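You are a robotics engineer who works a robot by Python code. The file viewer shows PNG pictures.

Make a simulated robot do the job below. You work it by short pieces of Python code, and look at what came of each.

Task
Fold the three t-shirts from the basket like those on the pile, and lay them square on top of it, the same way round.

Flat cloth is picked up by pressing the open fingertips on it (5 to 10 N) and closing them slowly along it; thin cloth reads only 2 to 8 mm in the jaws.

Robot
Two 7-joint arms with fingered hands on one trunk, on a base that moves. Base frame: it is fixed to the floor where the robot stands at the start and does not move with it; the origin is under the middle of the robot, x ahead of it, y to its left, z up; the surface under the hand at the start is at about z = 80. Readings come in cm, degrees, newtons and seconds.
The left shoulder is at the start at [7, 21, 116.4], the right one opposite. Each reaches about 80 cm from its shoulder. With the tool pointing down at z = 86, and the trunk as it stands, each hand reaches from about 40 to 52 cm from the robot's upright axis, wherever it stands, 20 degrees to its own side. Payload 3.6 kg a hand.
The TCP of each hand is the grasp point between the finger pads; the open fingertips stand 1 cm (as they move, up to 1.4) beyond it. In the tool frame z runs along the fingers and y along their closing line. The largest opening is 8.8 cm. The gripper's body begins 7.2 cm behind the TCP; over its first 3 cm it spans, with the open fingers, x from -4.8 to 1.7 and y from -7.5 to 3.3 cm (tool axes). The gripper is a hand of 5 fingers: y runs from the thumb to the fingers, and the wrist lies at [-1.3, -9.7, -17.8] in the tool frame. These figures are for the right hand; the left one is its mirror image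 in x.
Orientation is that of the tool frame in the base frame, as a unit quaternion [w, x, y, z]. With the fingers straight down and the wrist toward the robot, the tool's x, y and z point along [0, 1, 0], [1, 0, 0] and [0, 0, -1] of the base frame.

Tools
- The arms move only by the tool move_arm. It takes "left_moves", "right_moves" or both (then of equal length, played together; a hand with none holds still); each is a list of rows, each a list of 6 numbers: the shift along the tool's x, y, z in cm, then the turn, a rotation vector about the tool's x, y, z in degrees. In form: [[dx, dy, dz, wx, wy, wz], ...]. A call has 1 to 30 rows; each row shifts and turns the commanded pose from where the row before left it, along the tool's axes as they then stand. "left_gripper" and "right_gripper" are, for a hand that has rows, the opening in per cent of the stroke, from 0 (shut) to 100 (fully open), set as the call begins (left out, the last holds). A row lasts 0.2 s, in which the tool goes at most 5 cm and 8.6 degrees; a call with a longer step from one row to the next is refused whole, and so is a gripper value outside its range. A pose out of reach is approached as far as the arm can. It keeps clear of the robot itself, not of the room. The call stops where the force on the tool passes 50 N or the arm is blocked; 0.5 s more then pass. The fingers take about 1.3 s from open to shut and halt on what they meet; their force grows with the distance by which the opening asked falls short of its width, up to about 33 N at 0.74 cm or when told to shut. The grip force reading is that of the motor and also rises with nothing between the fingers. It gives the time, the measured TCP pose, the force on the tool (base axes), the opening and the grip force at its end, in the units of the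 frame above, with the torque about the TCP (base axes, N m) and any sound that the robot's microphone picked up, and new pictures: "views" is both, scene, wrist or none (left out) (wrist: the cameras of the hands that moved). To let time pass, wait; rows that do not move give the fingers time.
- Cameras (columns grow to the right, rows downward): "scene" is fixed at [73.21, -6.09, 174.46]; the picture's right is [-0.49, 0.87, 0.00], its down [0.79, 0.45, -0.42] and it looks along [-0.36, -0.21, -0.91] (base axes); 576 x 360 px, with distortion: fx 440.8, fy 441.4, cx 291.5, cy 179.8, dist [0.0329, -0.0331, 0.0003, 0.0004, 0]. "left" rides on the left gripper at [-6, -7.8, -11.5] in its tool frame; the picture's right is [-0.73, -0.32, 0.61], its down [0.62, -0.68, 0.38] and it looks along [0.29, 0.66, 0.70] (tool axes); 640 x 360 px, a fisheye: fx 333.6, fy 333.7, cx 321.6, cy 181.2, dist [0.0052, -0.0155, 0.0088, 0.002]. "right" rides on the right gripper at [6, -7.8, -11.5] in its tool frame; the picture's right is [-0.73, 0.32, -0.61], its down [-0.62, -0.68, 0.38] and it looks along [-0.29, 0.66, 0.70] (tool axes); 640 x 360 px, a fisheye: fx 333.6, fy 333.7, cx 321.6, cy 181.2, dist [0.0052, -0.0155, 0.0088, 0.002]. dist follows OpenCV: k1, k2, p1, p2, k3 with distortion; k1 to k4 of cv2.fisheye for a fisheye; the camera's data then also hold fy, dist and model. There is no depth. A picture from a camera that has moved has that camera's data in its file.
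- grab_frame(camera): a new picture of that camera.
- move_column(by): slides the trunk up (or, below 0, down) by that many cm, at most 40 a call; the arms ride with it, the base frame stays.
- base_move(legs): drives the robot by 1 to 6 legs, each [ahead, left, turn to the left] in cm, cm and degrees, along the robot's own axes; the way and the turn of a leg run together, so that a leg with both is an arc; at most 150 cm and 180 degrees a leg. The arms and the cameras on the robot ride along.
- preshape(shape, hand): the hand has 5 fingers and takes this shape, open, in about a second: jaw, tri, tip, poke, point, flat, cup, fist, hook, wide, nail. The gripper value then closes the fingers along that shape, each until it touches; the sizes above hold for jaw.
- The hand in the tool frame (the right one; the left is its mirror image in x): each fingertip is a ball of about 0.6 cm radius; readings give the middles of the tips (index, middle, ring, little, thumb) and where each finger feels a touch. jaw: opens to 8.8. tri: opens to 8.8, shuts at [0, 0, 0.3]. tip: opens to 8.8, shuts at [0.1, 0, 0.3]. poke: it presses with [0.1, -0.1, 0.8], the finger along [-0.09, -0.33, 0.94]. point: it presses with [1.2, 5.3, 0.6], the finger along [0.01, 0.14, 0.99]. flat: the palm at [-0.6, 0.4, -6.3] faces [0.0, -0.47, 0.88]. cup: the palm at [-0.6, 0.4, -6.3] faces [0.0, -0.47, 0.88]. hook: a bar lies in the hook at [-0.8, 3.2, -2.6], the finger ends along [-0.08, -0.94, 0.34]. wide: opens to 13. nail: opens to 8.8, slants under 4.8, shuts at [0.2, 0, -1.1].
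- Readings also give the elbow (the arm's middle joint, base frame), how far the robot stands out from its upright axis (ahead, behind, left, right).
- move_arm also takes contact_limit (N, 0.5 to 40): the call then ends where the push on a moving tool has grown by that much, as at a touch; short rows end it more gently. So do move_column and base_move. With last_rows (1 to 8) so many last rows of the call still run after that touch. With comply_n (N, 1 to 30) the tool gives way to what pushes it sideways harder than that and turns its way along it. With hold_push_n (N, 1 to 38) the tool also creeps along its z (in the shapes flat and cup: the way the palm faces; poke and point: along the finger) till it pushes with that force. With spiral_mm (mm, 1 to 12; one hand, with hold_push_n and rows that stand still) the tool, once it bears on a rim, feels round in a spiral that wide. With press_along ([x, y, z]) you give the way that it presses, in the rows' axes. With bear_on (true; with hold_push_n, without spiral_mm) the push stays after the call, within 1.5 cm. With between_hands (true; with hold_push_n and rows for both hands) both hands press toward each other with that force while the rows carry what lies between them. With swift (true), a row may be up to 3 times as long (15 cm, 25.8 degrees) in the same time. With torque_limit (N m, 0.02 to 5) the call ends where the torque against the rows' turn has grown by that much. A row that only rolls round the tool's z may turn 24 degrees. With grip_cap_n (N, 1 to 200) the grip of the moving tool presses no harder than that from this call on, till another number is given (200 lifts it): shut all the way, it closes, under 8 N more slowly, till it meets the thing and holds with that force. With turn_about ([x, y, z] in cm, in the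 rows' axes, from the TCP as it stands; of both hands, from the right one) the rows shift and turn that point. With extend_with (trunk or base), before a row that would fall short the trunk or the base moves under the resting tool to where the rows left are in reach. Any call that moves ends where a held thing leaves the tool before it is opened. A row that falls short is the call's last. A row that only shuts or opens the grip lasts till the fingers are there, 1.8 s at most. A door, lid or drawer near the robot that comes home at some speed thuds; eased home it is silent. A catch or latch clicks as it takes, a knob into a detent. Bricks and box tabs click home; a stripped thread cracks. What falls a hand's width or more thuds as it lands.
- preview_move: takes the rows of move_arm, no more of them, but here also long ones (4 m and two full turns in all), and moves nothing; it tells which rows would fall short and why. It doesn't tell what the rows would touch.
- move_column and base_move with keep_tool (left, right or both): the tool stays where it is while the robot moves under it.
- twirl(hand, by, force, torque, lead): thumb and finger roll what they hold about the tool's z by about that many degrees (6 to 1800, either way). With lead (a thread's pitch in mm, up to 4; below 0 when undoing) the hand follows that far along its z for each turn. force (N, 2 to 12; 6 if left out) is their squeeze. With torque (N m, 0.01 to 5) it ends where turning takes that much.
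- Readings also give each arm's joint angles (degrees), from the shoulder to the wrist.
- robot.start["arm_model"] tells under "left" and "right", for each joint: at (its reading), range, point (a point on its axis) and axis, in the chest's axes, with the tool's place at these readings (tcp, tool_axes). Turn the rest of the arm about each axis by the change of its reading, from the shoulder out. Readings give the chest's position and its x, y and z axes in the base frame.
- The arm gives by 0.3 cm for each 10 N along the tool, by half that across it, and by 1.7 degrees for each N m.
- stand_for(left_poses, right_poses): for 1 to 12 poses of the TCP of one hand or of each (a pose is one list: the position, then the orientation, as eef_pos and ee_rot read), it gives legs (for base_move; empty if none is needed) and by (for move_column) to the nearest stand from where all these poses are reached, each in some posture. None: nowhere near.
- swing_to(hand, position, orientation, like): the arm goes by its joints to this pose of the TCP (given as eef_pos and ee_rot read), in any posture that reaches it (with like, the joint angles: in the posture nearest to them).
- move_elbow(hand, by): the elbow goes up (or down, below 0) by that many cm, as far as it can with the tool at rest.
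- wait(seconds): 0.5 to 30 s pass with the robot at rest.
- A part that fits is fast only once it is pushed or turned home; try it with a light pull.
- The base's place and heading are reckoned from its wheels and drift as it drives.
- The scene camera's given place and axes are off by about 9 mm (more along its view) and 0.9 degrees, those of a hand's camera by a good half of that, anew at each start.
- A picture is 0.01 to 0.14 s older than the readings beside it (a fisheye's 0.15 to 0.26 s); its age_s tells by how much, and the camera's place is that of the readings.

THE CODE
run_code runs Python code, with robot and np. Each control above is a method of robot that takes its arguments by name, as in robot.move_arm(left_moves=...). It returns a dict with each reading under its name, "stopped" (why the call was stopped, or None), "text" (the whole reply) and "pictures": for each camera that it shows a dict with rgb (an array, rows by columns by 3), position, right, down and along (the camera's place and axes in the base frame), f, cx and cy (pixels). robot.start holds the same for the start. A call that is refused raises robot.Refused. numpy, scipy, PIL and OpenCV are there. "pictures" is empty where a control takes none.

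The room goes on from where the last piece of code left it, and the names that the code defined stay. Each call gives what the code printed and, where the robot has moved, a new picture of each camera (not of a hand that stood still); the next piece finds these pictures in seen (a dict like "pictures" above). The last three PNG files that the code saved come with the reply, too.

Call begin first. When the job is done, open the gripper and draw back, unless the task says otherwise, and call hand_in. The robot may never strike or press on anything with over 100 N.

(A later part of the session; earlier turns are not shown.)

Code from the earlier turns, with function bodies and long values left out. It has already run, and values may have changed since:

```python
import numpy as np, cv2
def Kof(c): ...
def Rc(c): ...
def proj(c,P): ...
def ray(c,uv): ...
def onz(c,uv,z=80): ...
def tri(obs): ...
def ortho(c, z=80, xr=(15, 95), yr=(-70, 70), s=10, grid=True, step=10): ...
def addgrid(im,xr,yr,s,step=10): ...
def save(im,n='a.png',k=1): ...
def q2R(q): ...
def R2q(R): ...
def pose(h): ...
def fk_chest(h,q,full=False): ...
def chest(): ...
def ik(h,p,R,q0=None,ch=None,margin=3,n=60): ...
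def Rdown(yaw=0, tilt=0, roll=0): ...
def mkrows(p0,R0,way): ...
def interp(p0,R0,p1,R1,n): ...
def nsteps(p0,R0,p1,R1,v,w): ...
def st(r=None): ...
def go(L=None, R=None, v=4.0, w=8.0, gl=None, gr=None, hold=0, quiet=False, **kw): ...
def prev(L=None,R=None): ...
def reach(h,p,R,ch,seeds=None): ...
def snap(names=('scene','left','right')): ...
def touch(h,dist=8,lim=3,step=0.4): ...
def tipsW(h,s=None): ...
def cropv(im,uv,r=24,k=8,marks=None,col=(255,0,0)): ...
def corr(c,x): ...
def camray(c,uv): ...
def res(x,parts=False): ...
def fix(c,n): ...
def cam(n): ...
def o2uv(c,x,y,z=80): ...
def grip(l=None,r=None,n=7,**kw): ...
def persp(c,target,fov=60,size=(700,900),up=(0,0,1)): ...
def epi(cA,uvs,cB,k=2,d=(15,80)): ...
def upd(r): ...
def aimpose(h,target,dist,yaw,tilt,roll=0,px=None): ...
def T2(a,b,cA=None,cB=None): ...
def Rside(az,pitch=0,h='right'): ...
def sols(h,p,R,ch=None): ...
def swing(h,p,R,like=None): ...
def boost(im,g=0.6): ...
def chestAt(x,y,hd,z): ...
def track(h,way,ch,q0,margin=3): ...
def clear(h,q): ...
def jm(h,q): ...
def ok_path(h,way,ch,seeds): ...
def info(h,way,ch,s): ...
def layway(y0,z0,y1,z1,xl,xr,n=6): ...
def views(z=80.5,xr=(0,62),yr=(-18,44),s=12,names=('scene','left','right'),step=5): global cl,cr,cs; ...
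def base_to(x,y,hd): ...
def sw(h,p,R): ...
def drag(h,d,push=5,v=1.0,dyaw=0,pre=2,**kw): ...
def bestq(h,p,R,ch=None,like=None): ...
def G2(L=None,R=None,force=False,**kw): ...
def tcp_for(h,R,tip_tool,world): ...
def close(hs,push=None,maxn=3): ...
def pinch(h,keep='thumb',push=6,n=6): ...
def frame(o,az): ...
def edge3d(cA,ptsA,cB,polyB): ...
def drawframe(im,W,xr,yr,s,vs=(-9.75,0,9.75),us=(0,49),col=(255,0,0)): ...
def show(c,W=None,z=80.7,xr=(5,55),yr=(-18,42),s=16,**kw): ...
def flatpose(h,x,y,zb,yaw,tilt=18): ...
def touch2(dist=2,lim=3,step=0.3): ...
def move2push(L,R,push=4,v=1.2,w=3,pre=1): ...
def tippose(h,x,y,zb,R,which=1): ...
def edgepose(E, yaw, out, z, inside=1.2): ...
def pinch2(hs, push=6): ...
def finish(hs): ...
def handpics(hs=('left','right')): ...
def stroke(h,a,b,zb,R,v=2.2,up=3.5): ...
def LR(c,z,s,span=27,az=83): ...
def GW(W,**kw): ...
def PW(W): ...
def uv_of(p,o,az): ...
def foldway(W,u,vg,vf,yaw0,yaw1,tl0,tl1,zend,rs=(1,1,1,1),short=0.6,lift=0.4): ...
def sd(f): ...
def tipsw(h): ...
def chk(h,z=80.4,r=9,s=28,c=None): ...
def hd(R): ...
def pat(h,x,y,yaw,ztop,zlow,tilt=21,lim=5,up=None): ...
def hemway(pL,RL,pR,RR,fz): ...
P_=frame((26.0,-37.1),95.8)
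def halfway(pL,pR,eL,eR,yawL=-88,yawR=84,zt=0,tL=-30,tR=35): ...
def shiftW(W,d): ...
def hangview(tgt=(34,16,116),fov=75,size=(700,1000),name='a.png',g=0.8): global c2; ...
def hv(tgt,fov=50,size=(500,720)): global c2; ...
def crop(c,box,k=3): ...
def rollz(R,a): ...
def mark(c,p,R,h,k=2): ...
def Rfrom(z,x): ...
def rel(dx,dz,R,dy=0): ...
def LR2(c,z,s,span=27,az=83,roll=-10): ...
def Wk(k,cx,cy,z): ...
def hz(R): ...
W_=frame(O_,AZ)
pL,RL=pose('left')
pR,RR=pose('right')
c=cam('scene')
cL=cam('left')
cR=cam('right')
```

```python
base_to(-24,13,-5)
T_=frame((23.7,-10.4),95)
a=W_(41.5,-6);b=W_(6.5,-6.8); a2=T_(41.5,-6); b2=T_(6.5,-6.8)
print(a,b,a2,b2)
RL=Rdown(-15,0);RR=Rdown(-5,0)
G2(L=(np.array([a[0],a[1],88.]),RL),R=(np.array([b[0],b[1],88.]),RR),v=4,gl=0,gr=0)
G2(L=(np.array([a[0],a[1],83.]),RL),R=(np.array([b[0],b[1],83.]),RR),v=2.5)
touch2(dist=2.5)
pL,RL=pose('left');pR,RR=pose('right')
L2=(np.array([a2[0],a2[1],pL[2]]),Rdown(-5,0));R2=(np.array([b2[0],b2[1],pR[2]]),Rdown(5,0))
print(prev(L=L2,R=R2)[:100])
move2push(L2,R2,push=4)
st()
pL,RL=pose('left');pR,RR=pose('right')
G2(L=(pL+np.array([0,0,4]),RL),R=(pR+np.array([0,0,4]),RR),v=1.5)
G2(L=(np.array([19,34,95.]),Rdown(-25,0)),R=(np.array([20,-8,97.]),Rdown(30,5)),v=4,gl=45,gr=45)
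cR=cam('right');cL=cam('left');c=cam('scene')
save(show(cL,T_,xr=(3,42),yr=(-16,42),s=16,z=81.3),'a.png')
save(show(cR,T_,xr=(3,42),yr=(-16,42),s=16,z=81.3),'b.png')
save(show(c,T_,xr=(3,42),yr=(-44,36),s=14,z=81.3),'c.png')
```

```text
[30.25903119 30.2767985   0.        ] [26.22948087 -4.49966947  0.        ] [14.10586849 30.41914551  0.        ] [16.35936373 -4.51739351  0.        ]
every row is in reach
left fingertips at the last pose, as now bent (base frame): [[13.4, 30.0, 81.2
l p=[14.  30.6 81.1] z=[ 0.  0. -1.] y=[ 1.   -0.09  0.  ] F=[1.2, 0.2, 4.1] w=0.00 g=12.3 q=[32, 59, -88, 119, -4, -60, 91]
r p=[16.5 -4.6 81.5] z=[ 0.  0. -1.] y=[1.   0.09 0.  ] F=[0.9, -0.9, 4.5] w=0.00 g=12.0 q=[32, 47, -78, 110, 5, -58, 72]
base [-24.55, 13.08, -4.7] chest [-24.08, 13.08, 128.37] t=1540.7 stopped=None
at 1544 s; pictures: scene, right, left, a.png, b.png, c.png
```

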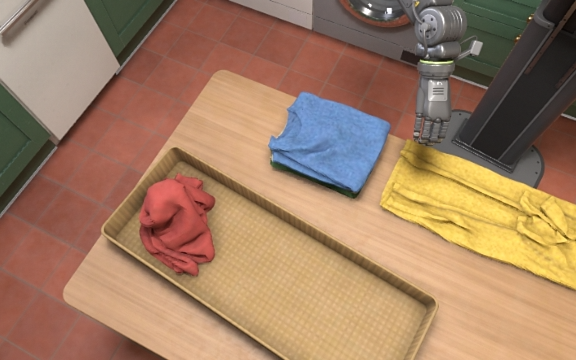

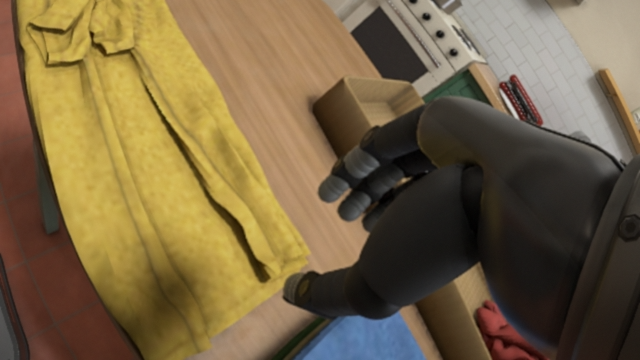

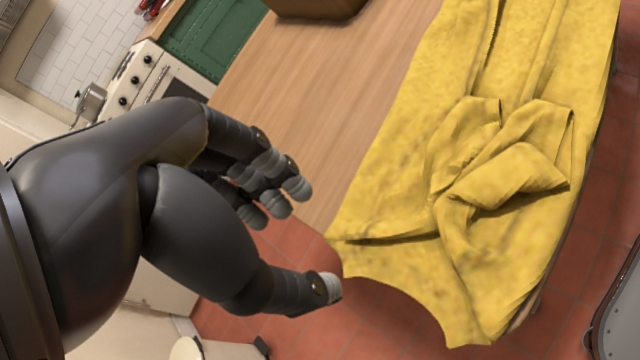

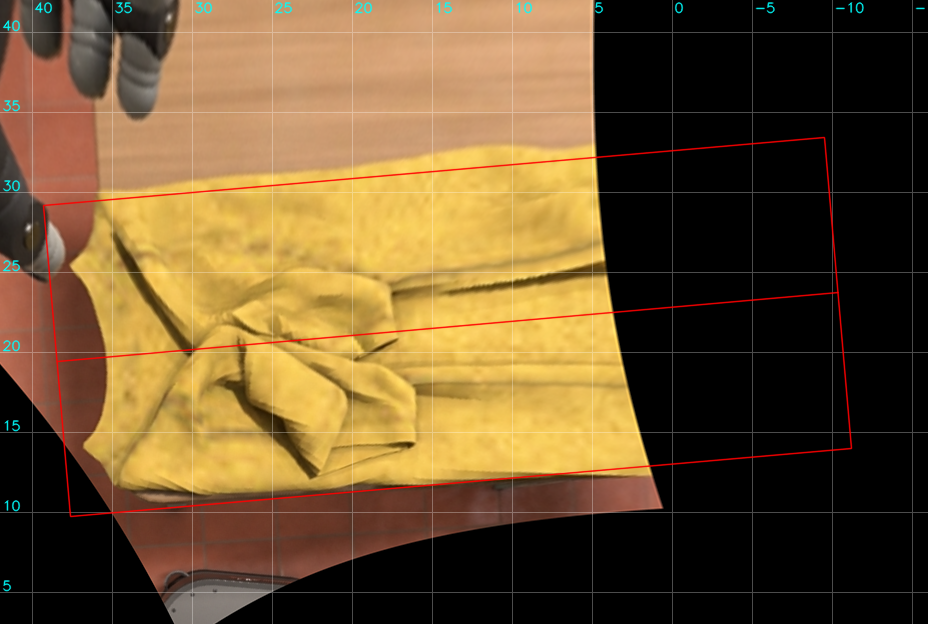

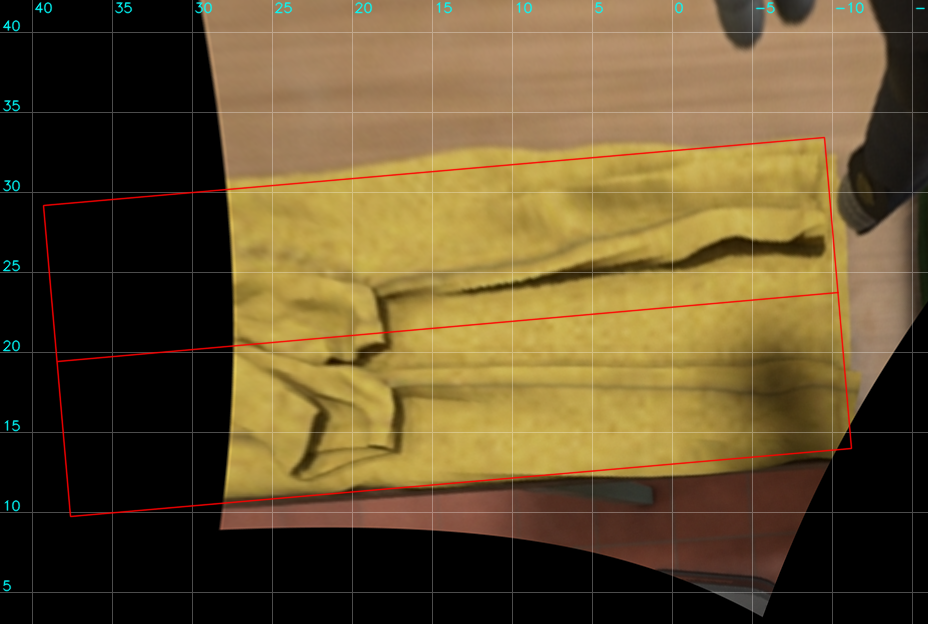

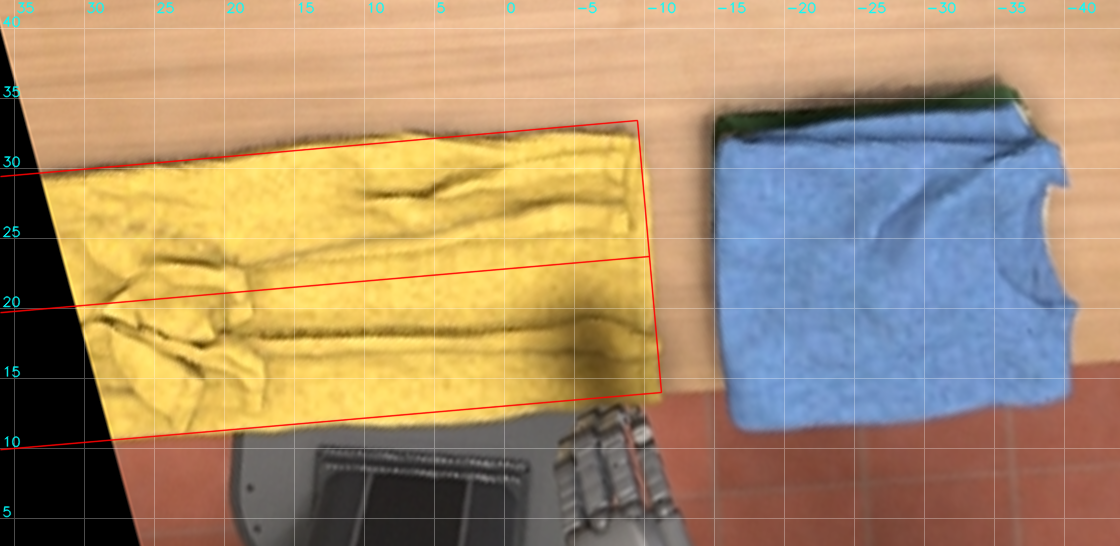

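```python
G2(L=(np.array([24,30,97.]),Rdown(-50,0)),R=(np.array([18,-2,97.]),Rdown(45,5)),v=4)
base_to(-22,-19,-8)
st()
pR,RR=edgepose((15.9,-11.1),84,'thumb',83.5)
pL,RL=edgepose((30.3,-10.4),-85,'fingers',83.5)
print(pL,pR)
up=np.array([0,0,10.])
print(prev(L=(pL+up,RL),R=(pR+up+np.array([0,0,2]),RR))[:200])
G2(L=(pL+up,RL),R=(pR+up+np.array([0,0,2]),RR),v=4)
G2(L=(pL+np.array([0,0,2]),RL),R=(pR+np.array([0,0,2]),RR),v=2.5)
save(np.hstack([chk('left',z=81),chk('right',z=81)]),'a.png')
st()
```

```text
l p=[27.1 -4.7 96.8] z=[ 0.   -0.01 -1.  ] y=[ 0.6  -0.8   0.01] F=[-0.3, 0.3, -0.1] w=3.66 g=0.0 q=[66, 68, -88, 116, 67, -39, 8]
r p=[ 19.4 -36.4  97. ] z=[ 0.06  0.05 -1.  ] y=[0.74 0.67 0.08] F=[0.2, -0.6, 0.0] w=3.65 g=0.1 q=[56, 59, -81, 124, 50, -43, 22]
base [-21.97, -19.16, -8.0] chest [-21.8, -18.69, 128.35] t=1548.2 stopped=None
[30.19541311 -9.20456636 83.5       ] [16.02543416 -9.90657373 83.5       ]
every row is in reach
left fingertips at the last pose, as now bent (base frame): [[29.9, -12.0, 93.1], [31.4, -11.9, 93.1], [32.7, -11.9, 93.5], [34.0, -11.9, 94.5], [29.9, -6.8, 93.4]]
right fingert
l p=[30.5 -9.3 85.7] z=[-0.    0.03 -1.  ] y=[ 0.09 -1.   -0.03] F=[0.6, 0.4, -0.2] w=3.66 g=0.1 q=[58, 45, -87, 81, 101, -42, -56]
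r p=[ 16. -10.  85.] z=[ 0.01  0.07 -1.  ] y=[0.11 0.99 0.07] F=[-0.1, -0.4, 0.8] w=3.65 g=0.1 q=[54, 12, -96, 88, 65, -37, -16]
base [-21.96, -19.17, -8.0] chest [-21.69, -18.83, 128.49] t=1552.6 stopped=None
at 1553 s; pictures: scene, right, left, a.png
```

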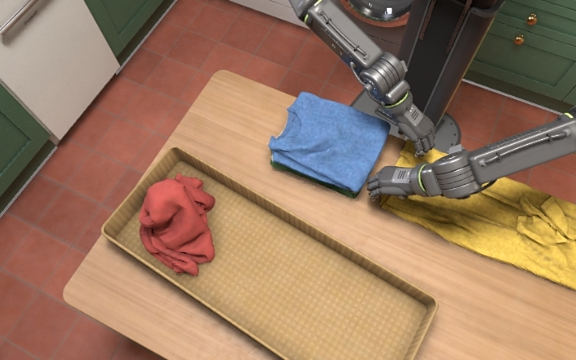

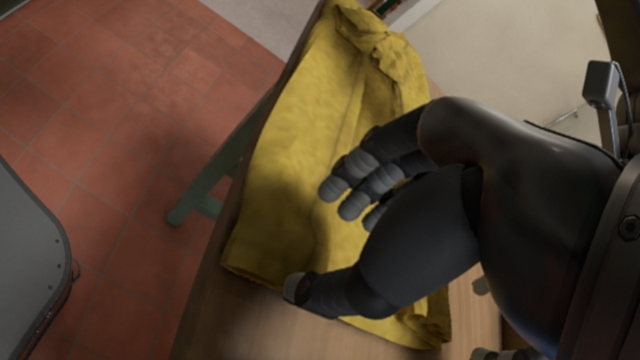

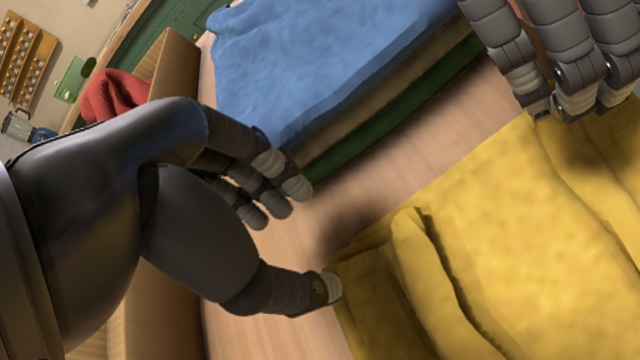

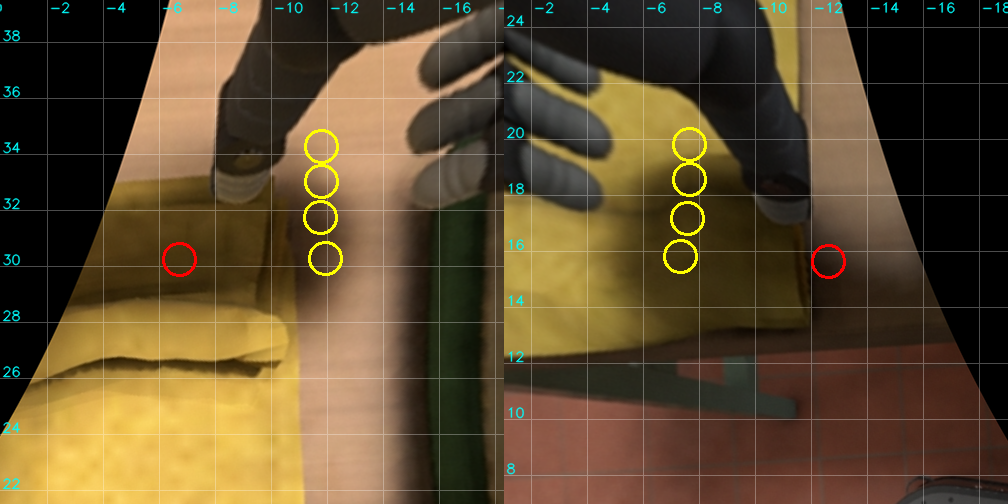

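```python
RL=Rdown(-85,-4.0);RR=Rdown(86,6.5)
G2(L=(np.array([30.0,-9.5,82.6]),RL),R=(np.array([15.9,-10.7,82.6]),RR),v=1.2)
print(tipsw('left'),tipsw('right'))
touch2(dist=2.5)
st()
pinch2({'left':'thumb','right':'fingers'})
finish(['left','right'])
st()
pL,RL=pose('left');pR,RR=pose('right')
PL0=(pL.copy(),RL.copy());PR0=(pR.copy(),RR.copy())
G2(L=(pL+np.array([0,0,3]),RL),R=(pR+np.array([0,0,3]),RR),v=0.8)
st()
save(handpics(),'a.png',2)
cR=cam('right');cL=cam('left')
save(boost(persp(cR,(22,-10,83),fov=70,size=(900,600))['rgb'],0.6),'b.png')
```

```text
[[ 29.79759525 -12.0639694   81.9333462 ]
 [ 31.24982098 -11.91010191  81.91706063]
 [ 32.55858878 -11.96532947  82.39776508]
 [ 33.81530096 -12.00307973  83.27100584]
 [ 29.75993664  -6.86019374  82.41863035]] [[ 15.67792071  -8.11944941  82.5948802 ]
 [ 17.06944402  -8.31022093  82.3514277 ]
 [ 18.43780066  -8.33571107  82.89101121]
 [ 19.70278261  -8.35705931  83.99317494]
 [ 15.72099781 -13.38773366  81.96470131]]
l p=[30.  -9.4 81.3] z=[-0.01  0.07 -1.  ] y=[ 0.08 -0.99 -0.07] F=[0.4, 1.3, 1.6] w=3.90 g=0.2 q=[54, 41, -87, 74, 99, -41, -59]
r p=[ 16.  -10.5  81.3] z=[ 0.01  0.11 -0.99] y=[0.07 0.99 0.11] F=[-0.5, -0.4, 0.6] w=3.72 g=0.0 q=[51, 11, -97, 81, 73, -31, -30]
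base [-21.96, -19.17, -8.0] chest [-21.69, -18.83, 128.49] t=1557.5 stopped=stopped in row 7 (right hand): the force on the tool changed by as much as was asked; the commanded pose now lies on the row's line, as far along as the tool got
l p=[30.  -8.4 81.3] z=[-0.01  0.07 -1.  ] y=[ 0.08 -0.99 -0.07] F=[-0.8, 0.5, 1.0] w=0.78 g=11.8 q=[54, 42, -86, 75, 100, -41, -60]
r p=[16.  -9.6 81.3] z=[ 0.01  0.11 -0.99] y=[0.07 0.99 0.11] F=[-1.1, 0.1, 2.3] w=0.48 g=12.0 q=[50, 9, -97, 79, 72, -31, -29]
base [-21.96, -19.16, -8.0] chest [-21.62, -18.93, 128.41] t=1560.3 stopped=None
l p=[29.8 -8.4 84.1] z=[-0.01  0.07 -1.  ] y=[ 0.08 -0.99 -0.07] F=[0.1, 0.2, -1.0] w=0.70 g=11.6 q=[56, 45, -86, 80, 98, -43, -55]
r p=[16.1 -9.7 84.2] z=[ 0.01  0.11 -0.99] y=[0.07 0.99 0.11] F=[-0.5, 0.0, 0.4] w=0.42 g=12.0 q=[53, 11, -96, 85, 69, -34, -24]
base [-21.96, -19.16, -8.0] chest [-21.64, -18.84, 128.45] t=1561.9 stopped=None
at 1562 s; pictures: scene, right, left, a.png, b.png
```

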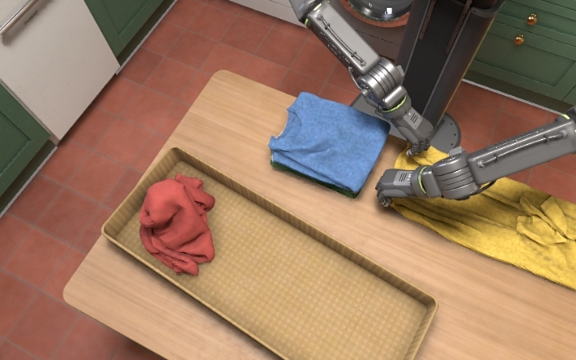

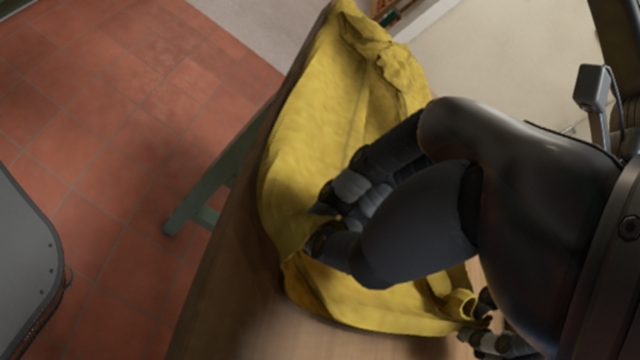

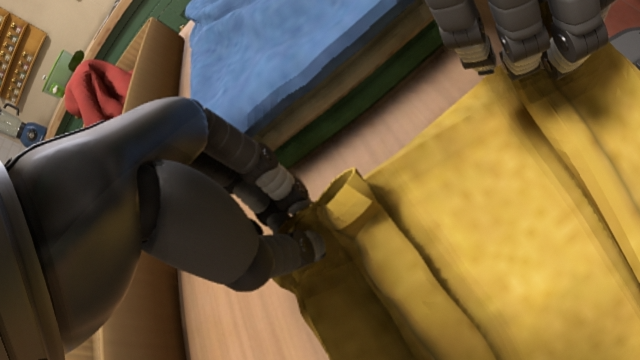

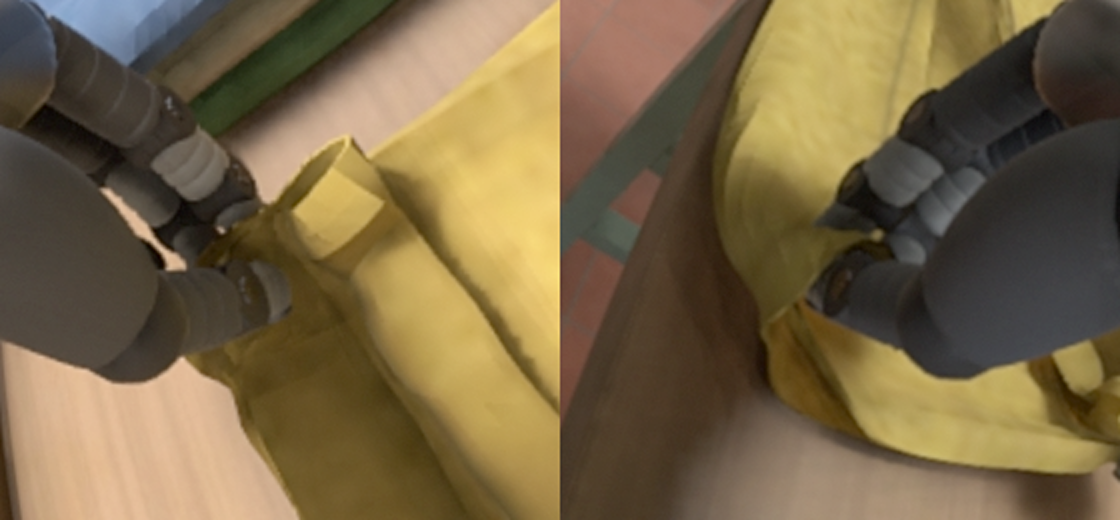

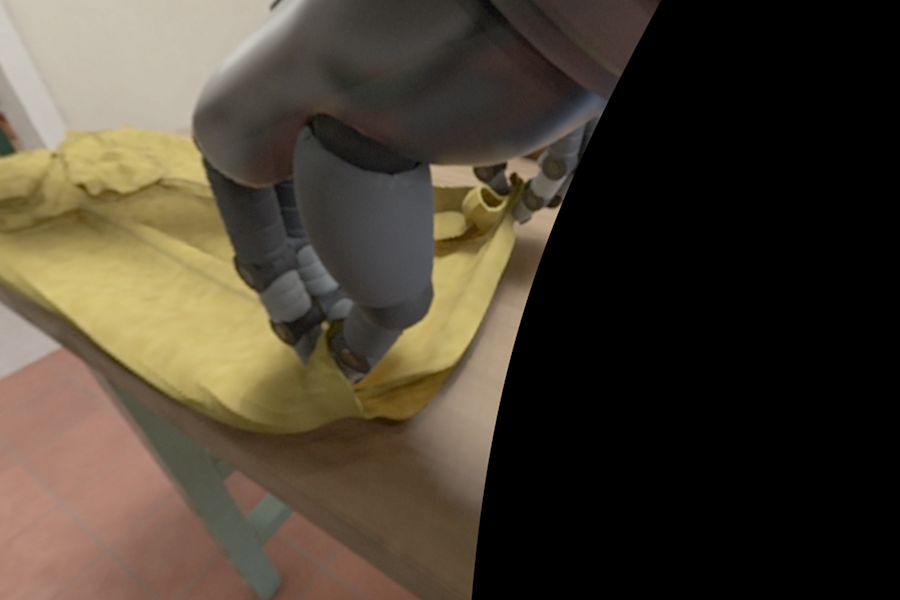

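```python
G2(L=(PL0[0]+np.array([0,0,0.4]),PL0[1]),R=(PR0[0]+np.array([0,-0.3,0.3]),PR0[1]),v=0.8)
grip(None,55)
pR,RR=pose('right')
G2(R=(pR+np.array([0,0,3.5]),RR),v=1.2)
cR=cam('right');cL=cam('left')
save(boost(persp(cR,(17,-10,81),fov=50,size=(900,600))['rgb'],0.6),'b.png')
save(boost(chk('right',z=80.8),0.7),'a.png')
save(boost(persp(cL,(17,-10,81),fov=50,size=(900,600))['rgb'],0.6),'c.png')
```

```text
at 1567 s; pictures: scene, right, left, b.png, a.png, c.png
```

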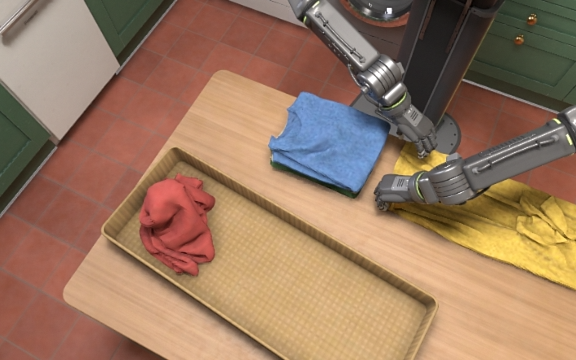

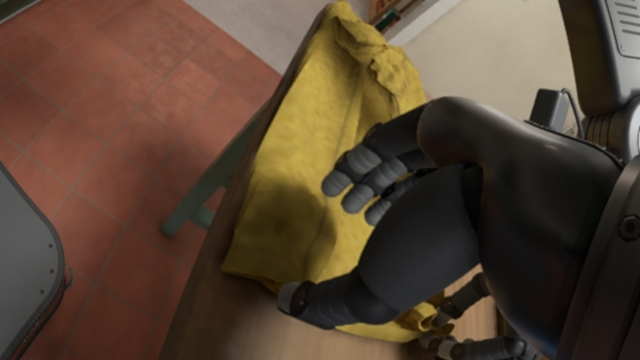

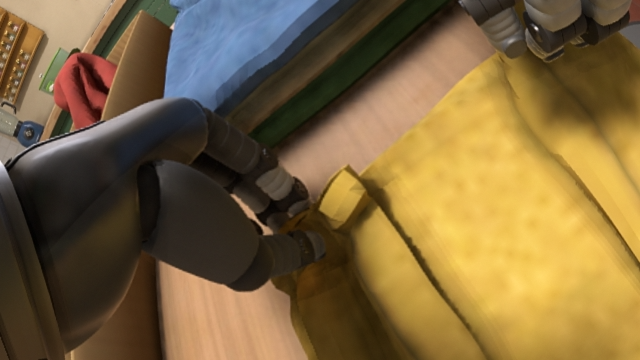

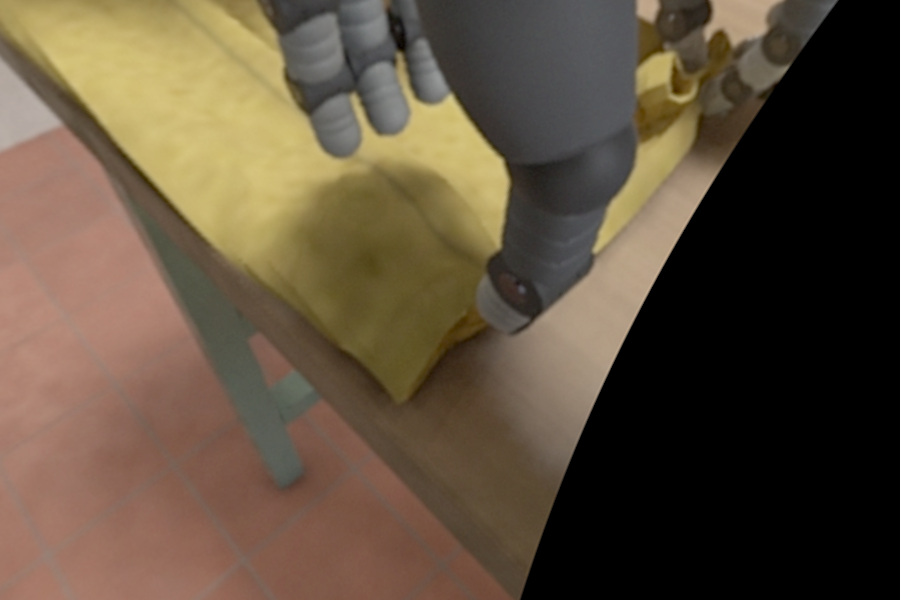

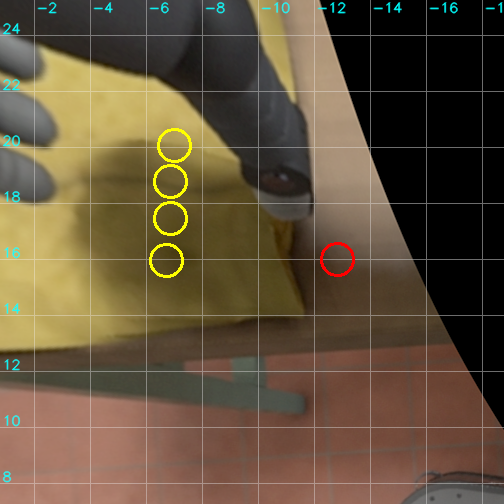

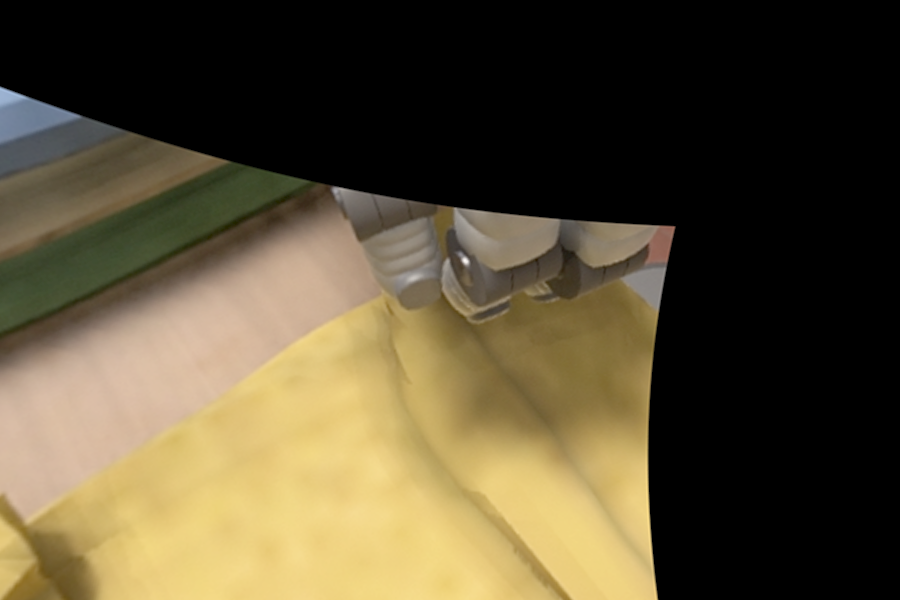

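```python
pR,RR=edgepose((13.7,-6.4),4,'thumb',83.6)
G2(R=(np.array([15.5,-8,87.]),Rdown(45,5)),v=3,gr=45)
G2(R=(pR+np.array([0,0,1.5]),RR),v=3)
G2(R=(pR,RR),v=1.5)
save(boost(chk('right',z=80.6),0.7),'a.png')
cR=cam('right')
save(boost(persp(cR,(14,-7,81),fov=50,size=(900,600))['rgb'],0.6),'b.png')
st()
```

```text
l p=[30.1 -8.6 81.8] z=[-0.    0.07 -1.  ] y=[ 0.08 -0.99 -0.07] F=[0.5, 0.4, -0.4] w=0.70 g=12.2 q=[54, 42, -86, 76, 99, -42, -59]
r p=[14.8 -6.3 83.5] z=[ 0.07  0.   -1.  ] y=[0.99 0.07 0.07] F=[-0.1, 1.5, -0.4] w=3.94 g=0.0 q=[61, -14, -120, 85, 20, -80, 112]
base [-21.96, -19.16, -8.0] chest [-21.65, -18.8, 128.49] t=1571.8 stopped=None
at 1572 s; pictures: scene, right, a.png, b.png
```

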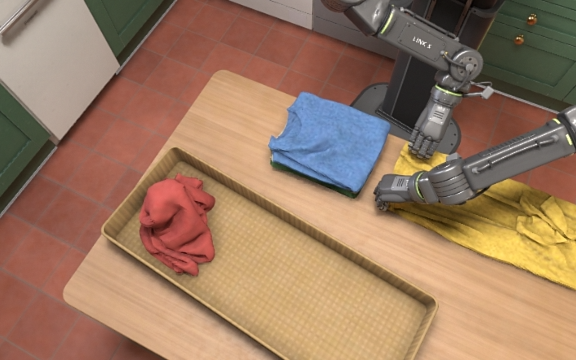

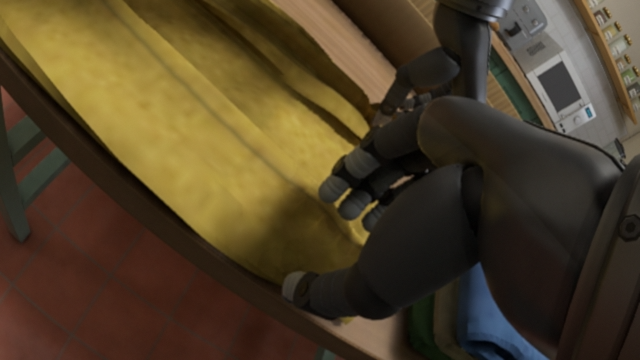

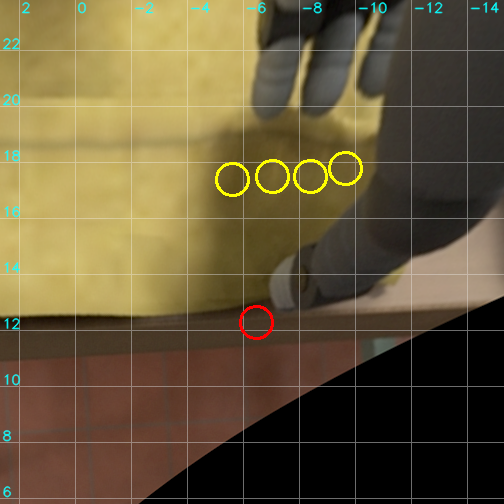

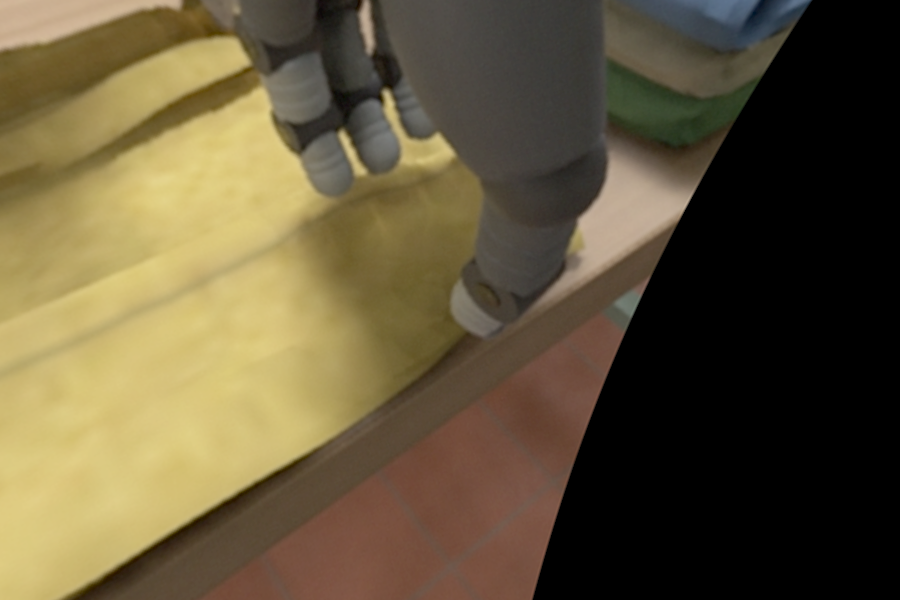

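```python
pR,RR=pose('right')
G2(R=(np.array([14.6,-6.4,82.3]),Rdown(6,5.5)),v=1.2)
touch('right',dist=2,step=0.3)
pinch2({'right':'fingers'})
finish(['right'])
st()
pR,RR=pose('right')
PR0=(pR.copy(),RR.copy())
print(prev(L=(PL0[0]+np.array([0,0,3.5]),PL0[1]),R=(pR+np.array([0,0,3.5]),Rdown(8,5.5)))[:200])
G2(L=(PL0[0]+np.array([0,0,3.5]),PL0[1]),R=(pR+np.array([0,0,3.5]),Rdown(8,5.5)),v=0.8,force=True)
st()
save(handpics(),'a.png',2)
cR=cam('right');cL=cam('left')
save(boost(persp(cR,(16,-5,83),fov=70,size=(900,600))['rgb'],0.6),'b.png')
```

```text
l p=[30.  -8.6 81.8] z=[-0.01  0.07 -1.  ] y=[ 0.08 -0.99 -0.07] F=[0.1, -0.3, -0.8] w=0.70 g=11.9 q=[54, 42, -86, 76, 99, -42, -59]
r p=[15.7 -6.5 81.3] z=[ 0.1   0.01 -0.99] y=[0.99 0.1  0.1 ] F=[0.7, -0.5, 3.6] w=0.72 g=11.8 q=[50, -10, -113, 81, 7, -78, 102]
base [-21.96, -19.16, -8.0] chest [-21.7, -18.8, 128.47] t=1577.3 stopped=None
every row is in reach
left fingertips at the last pose, as now bent (base frame): [[29.6, -9.3, 84.5], [31.0, -9.1, 84.6], [32.3, -8.6, 84.7], [33.5, -8.8, 85.9], [29.9, -7.8, 84.8]]
right fingertips 
l p=[30.  -8.4 84.9] z=[-0.01  0.07 -1.  ] y=[ 0.08 -0.99 -0.07] F=[0.3, -0.3, 0.2] w=0.70 g=12.2 q=[56, 45, -85, 81, 97, -44, -55]
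r p=[15.7 -6.6 84.6] z=[ 0.09  0.01 -1.  ] y=[0.99 0.14 0.09] F=[0.0, -0.2, 0.2] w=0.62 g=12.5 q=[48, -6, -105, 88, 5, -81, 93]
base [-21.96, -19.17, -8.0] chest [-21.7, -18.8, 128.68] t=1579.1 stopped=None
at 1579 s; pictures: scene, right, left, a.png, b.png
```

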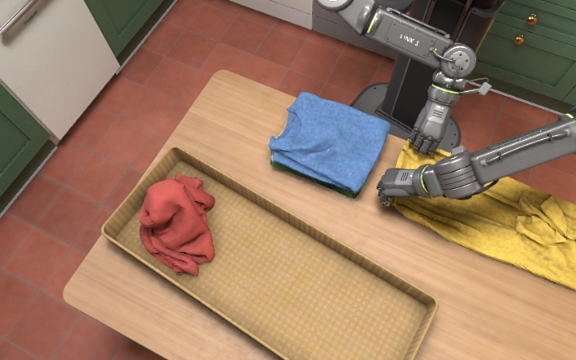

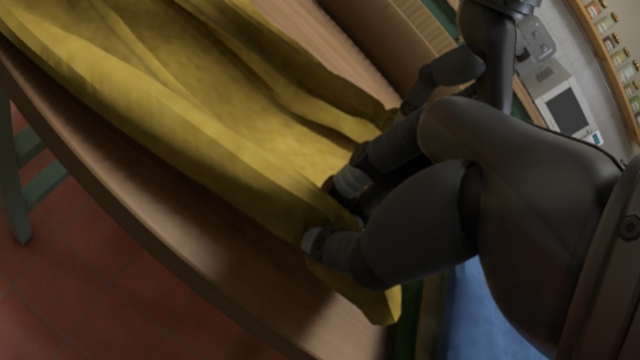

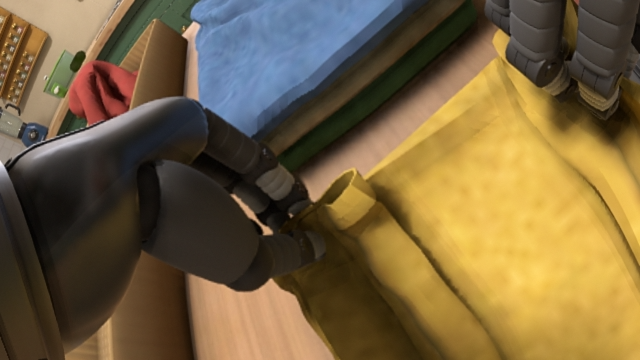

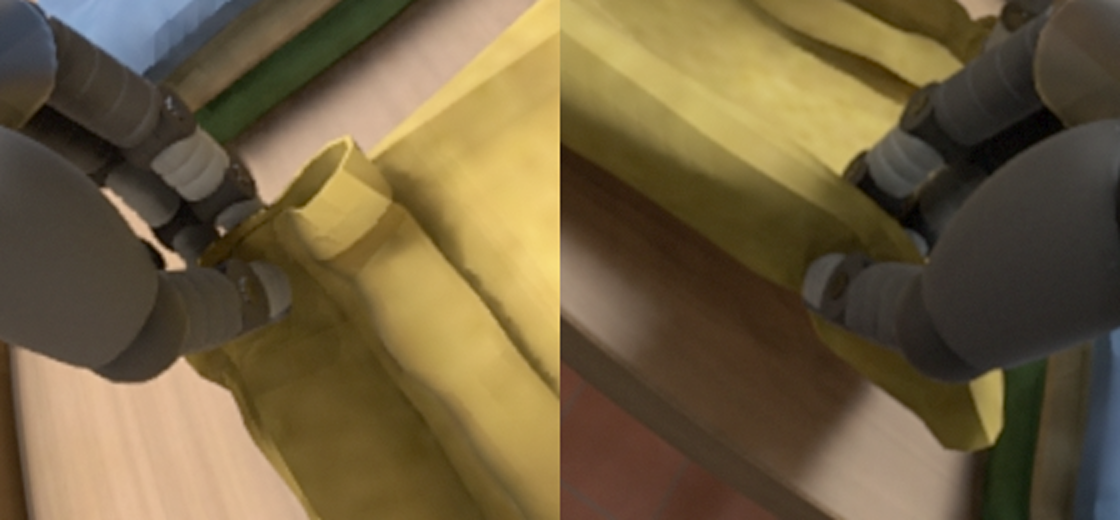

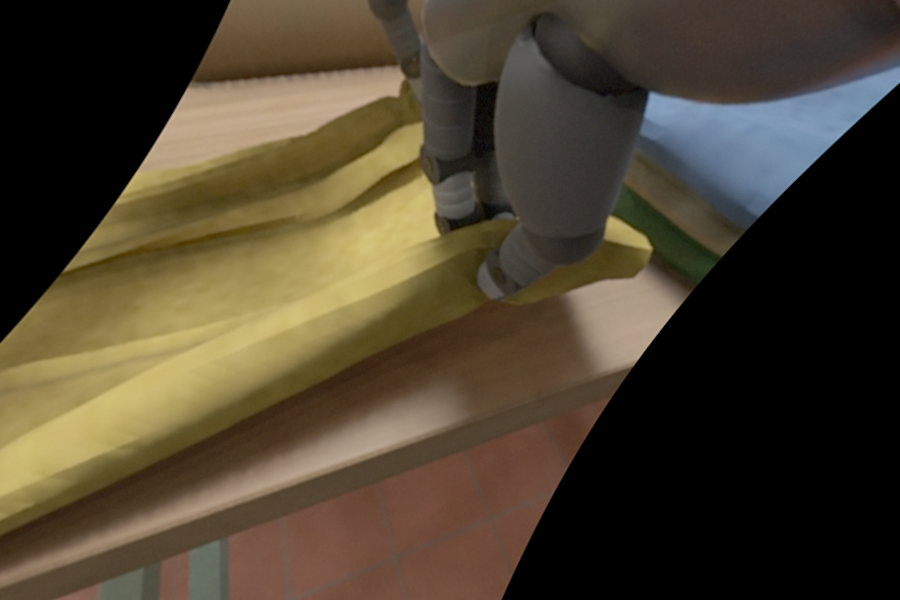

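```python
def hemway2(PL,PR,dL,dR,fz,yawR=8,tR=5.5):
    W=[]
    for f,z in fz:
        pl=PL[0]+f*np.array([dL[0],dL[1],0]); pr=PR[0]+f*np.array([dR[0],dR[1],0])
        pl[2]=z; pr[2]=z
        W.append(((pl,PL[1]),(pr,Rdown(yawR,tR))))
    return W
upd(robot.base_move(legs=[[-8,0,0]],keep_tool='both')); st()
fz=[(0.03,92),(0.1,99),(0.25,103),(0.45,102.5),(0.65,99.7),(0.82,95),(0.93,91),(0.98,88.8),(1.0,87.6)]
WH=hemway2(PL0,PR0,(2.6,-26.0),(2.3,-26.5),fz,8,12)
PW(WH)
```

```text
l p=[30.1 -8.3 84.7] z=[-0.    0.07 -1.  ] y=[ 0.08 -0.99 -0.07] F=[0.4, -0.2, 0.2] w=0.70 g=12.5 q=[59, 30, -79, 52, 105, -54, -71]
r p=[15.8 -6.4 84.6] z=[ 0.09  0.01 -1.  ] y=[0.99 0.14 0.09] F=[0.0, 0.5, 0.2] w=0.62 g=12.0 q=[52, -6, -100, 76, 10, -70, 87]
base [-29.69, -18.19, -8.3] chest [-29.47, -17.66, 128.6] t=1581.7 stopped=None
left hand would fall short: row 7, 8, 9 (row 7: the arm is stretched; short by 3.5 cm and 0.0 degrees; the last pose is in reach with the trunk moved by -20.0 cm; with extend_with the robot looks for a place from which the rows are in reach)
left
at 1582 s; pictures: scene
```

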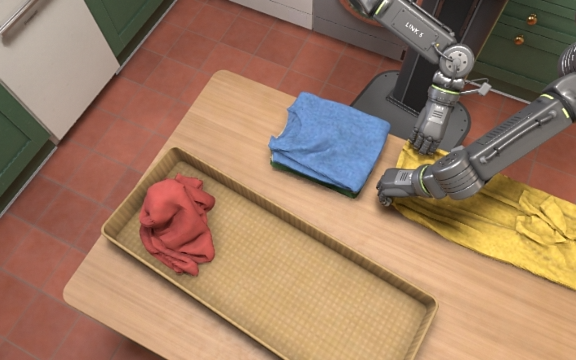

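```python
GW(WH[:3],v=1.8)
st()
c=cam('scene'); save(c['rgb'][60:330,260:576],'a.png',3)
```

```text
l p=[ 30.4 -15.  103. ] z=[-0.01  0.07 -1.  ] y=[ 0.08 -0.99 -0.07] F=[-0.2, 0.1, -0.2] w=0.70 g=12.0 q=[76, 33, -79, 72, 100, -64, -45]
r p=[ 16.3 -13.2 103.1] z=[ 0.21  0.03 -0.98] y=[0.97 0.14 0.21] F=[-0.1, 0.3, -0.1] w=0.62 g=12.5 q=[95, 3, -114, 111, 35, -76, 109]
base [-29.68, -18.19, -8.3] chest [-29.38, -17.71, 129.01] t=1585.2 stopped=None
at 1585 s; pictures: scene, right, left, a.png
```

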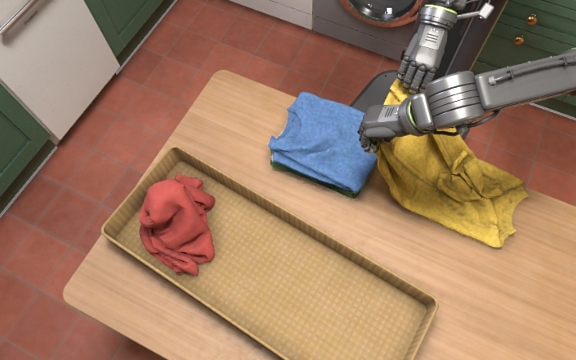

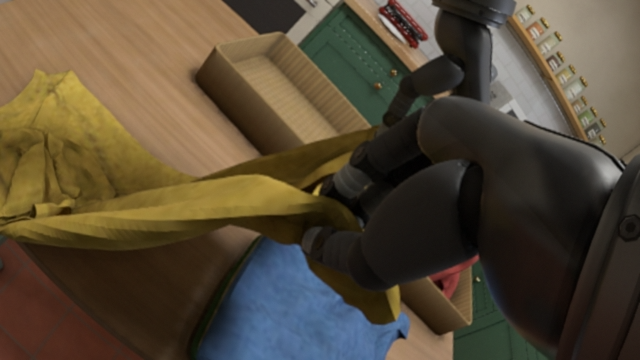

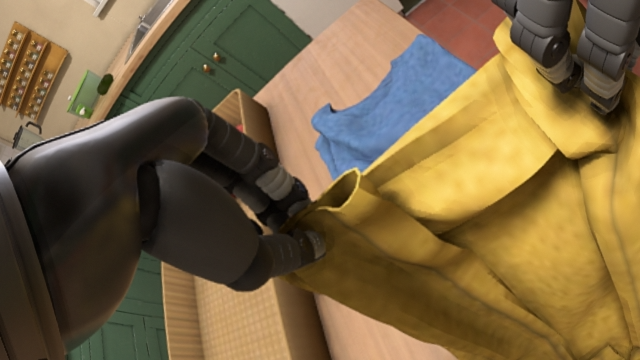

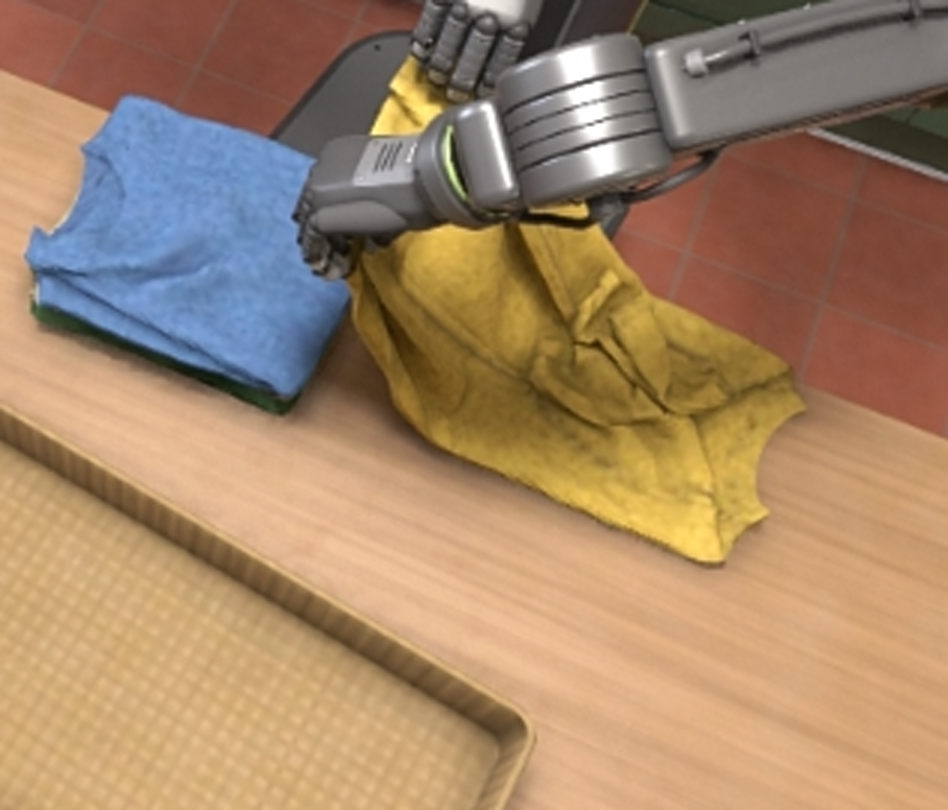

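```python
upd(robot.base_move(legs=[[4,-10,0]],keep_tool='both')); st()
PW(WH[3:])
GW(WH[3:7],v=1.6)
st()
c=cam('scene'); save(c['rgb'][60:330,240:556],'a.png',3)
```

```text
l p=[ 30.4 -14.9 103.1] z=[-0.01  0.07 -1.  ] y=[ 0.08 -0.99 -0.07] F=[-0.7, 0.0, -0.3] w=0.70 g=12.1 q=[72, 50, -76, 83, 104, -66, -51]
r p=[ 16.1 -13.1 103.1] z=[ 0.21  0.03 -0.98] y=[0.97 0.14 0.21] F=[0.2, -0.2, -0.3] w=0.62 g=12.2 q=[90, -15, -109, 97, 38, -82, 108]
base [-27.81, -28.43, -8.4] chest [-27.06, -27.92, 129.25] t=1588.8 stopped=None
every row is in reach
left 
l p=[ 32.3 -32.8  91. ] z=[-0.01  0.07 -1.  ] y=[ 0.08 -0.99 -0.07] F=[-0.2, -0.2, -0.8] w=0.69 g=11.8 q=[66, 17, -81, 55, 96, -54, -50]
r p=[ 17.9 -31.2  91.1] z=[ 0.21  0.03 -0.98] y=[0.97 0.14 0.21] F=[-0.3, -1.4, 0.3] w=0.62 g=11.7 q=[81, 14, -124, 110, 13, -70, 113]
base [-27.81, -28.41, -8.4] chest [-26.96, -28.23, 128.31] t=1592.9 stopped=None
at 1593 s; pictures: scene, right, left, a.png
```

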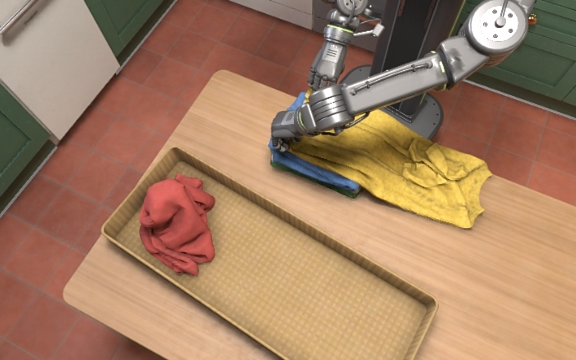

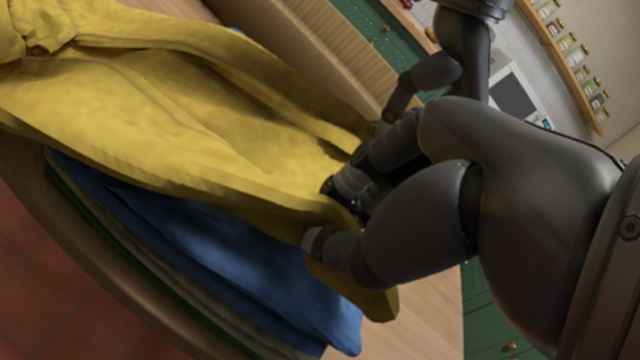

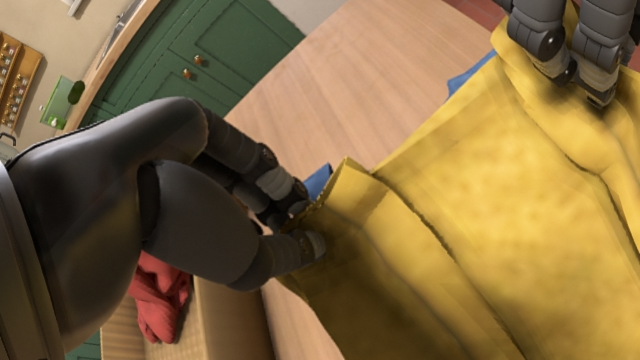

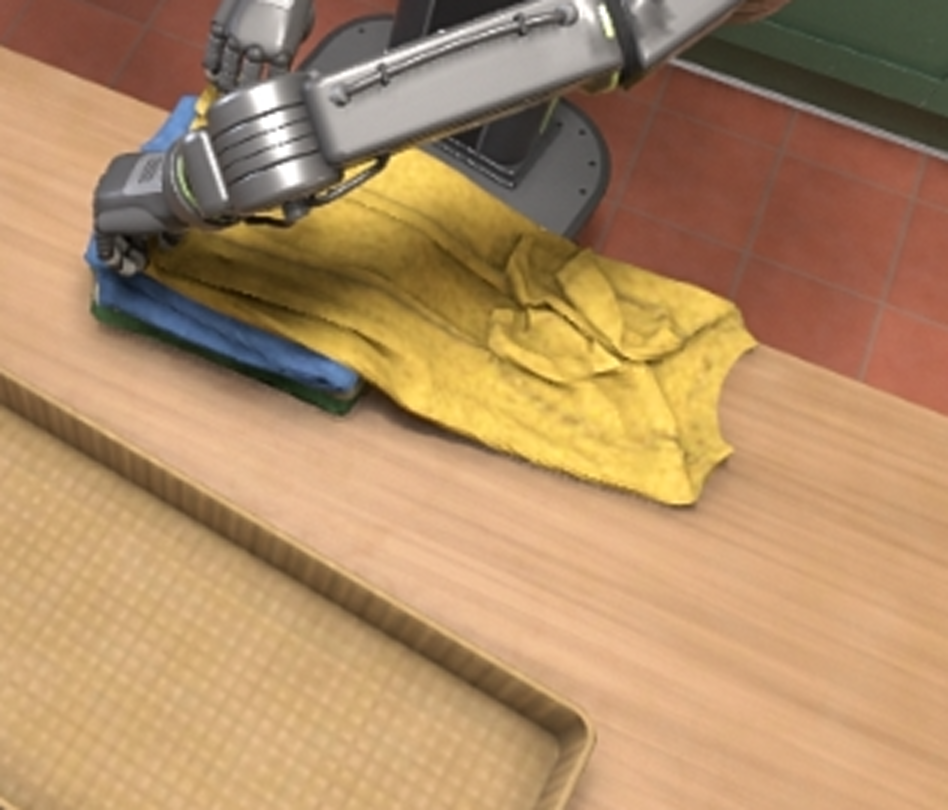

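```python
a=WH[7];b=WH[8]
GW([(a[0],(a[1][0]+np.array([-0.2,0,0]),Rdown(7,22))),(b[0],(b[1][0]+np.array([-0.4,0,0.1]),Rdown(6,28)))],v=0.8,w=4)
st()
c=cam('scene');cL=cam('left');cR=cam('right')
save(show(c,P_,xr=(8,42),yr=(-46,14),s=16,z=87),'a.png')
save(boost(persp(cR,(18,-31,86),fov=70,size=(900,600))['rgb'],0.6),'b.png')
save(show(cL,P_,xr=(8,42),yr=(-46,-14),s=20,z=87),'c.png')
```

```text
l p=[ 32.6 -34.5  87.5] z=[-0.01  0.07 -1.  ] y=[ 0.08 -0.99 -0.07] F=[0.2, 0.7, -0.2] w=0.58 g=11.7 q=[64, 10, -80, 42, 96, -53, -57]
r p=[ 17.7 -33.   87.6] z=[ 0.47  0.05 -0.88] y=[0.88 0.09 0.47] F=[-0.3, -0.3, -0.1] w=0.62 g=11.7 q=[68, 16, -127, 106, -14, -80, 120]
base [-27.81, -28.41, -8.4] chest [-26.99, -28.21, 128.34] t=1594.8 stopped=None
at 1595 s; pictures: scene, right, left, a.png, b.png, c.png
```

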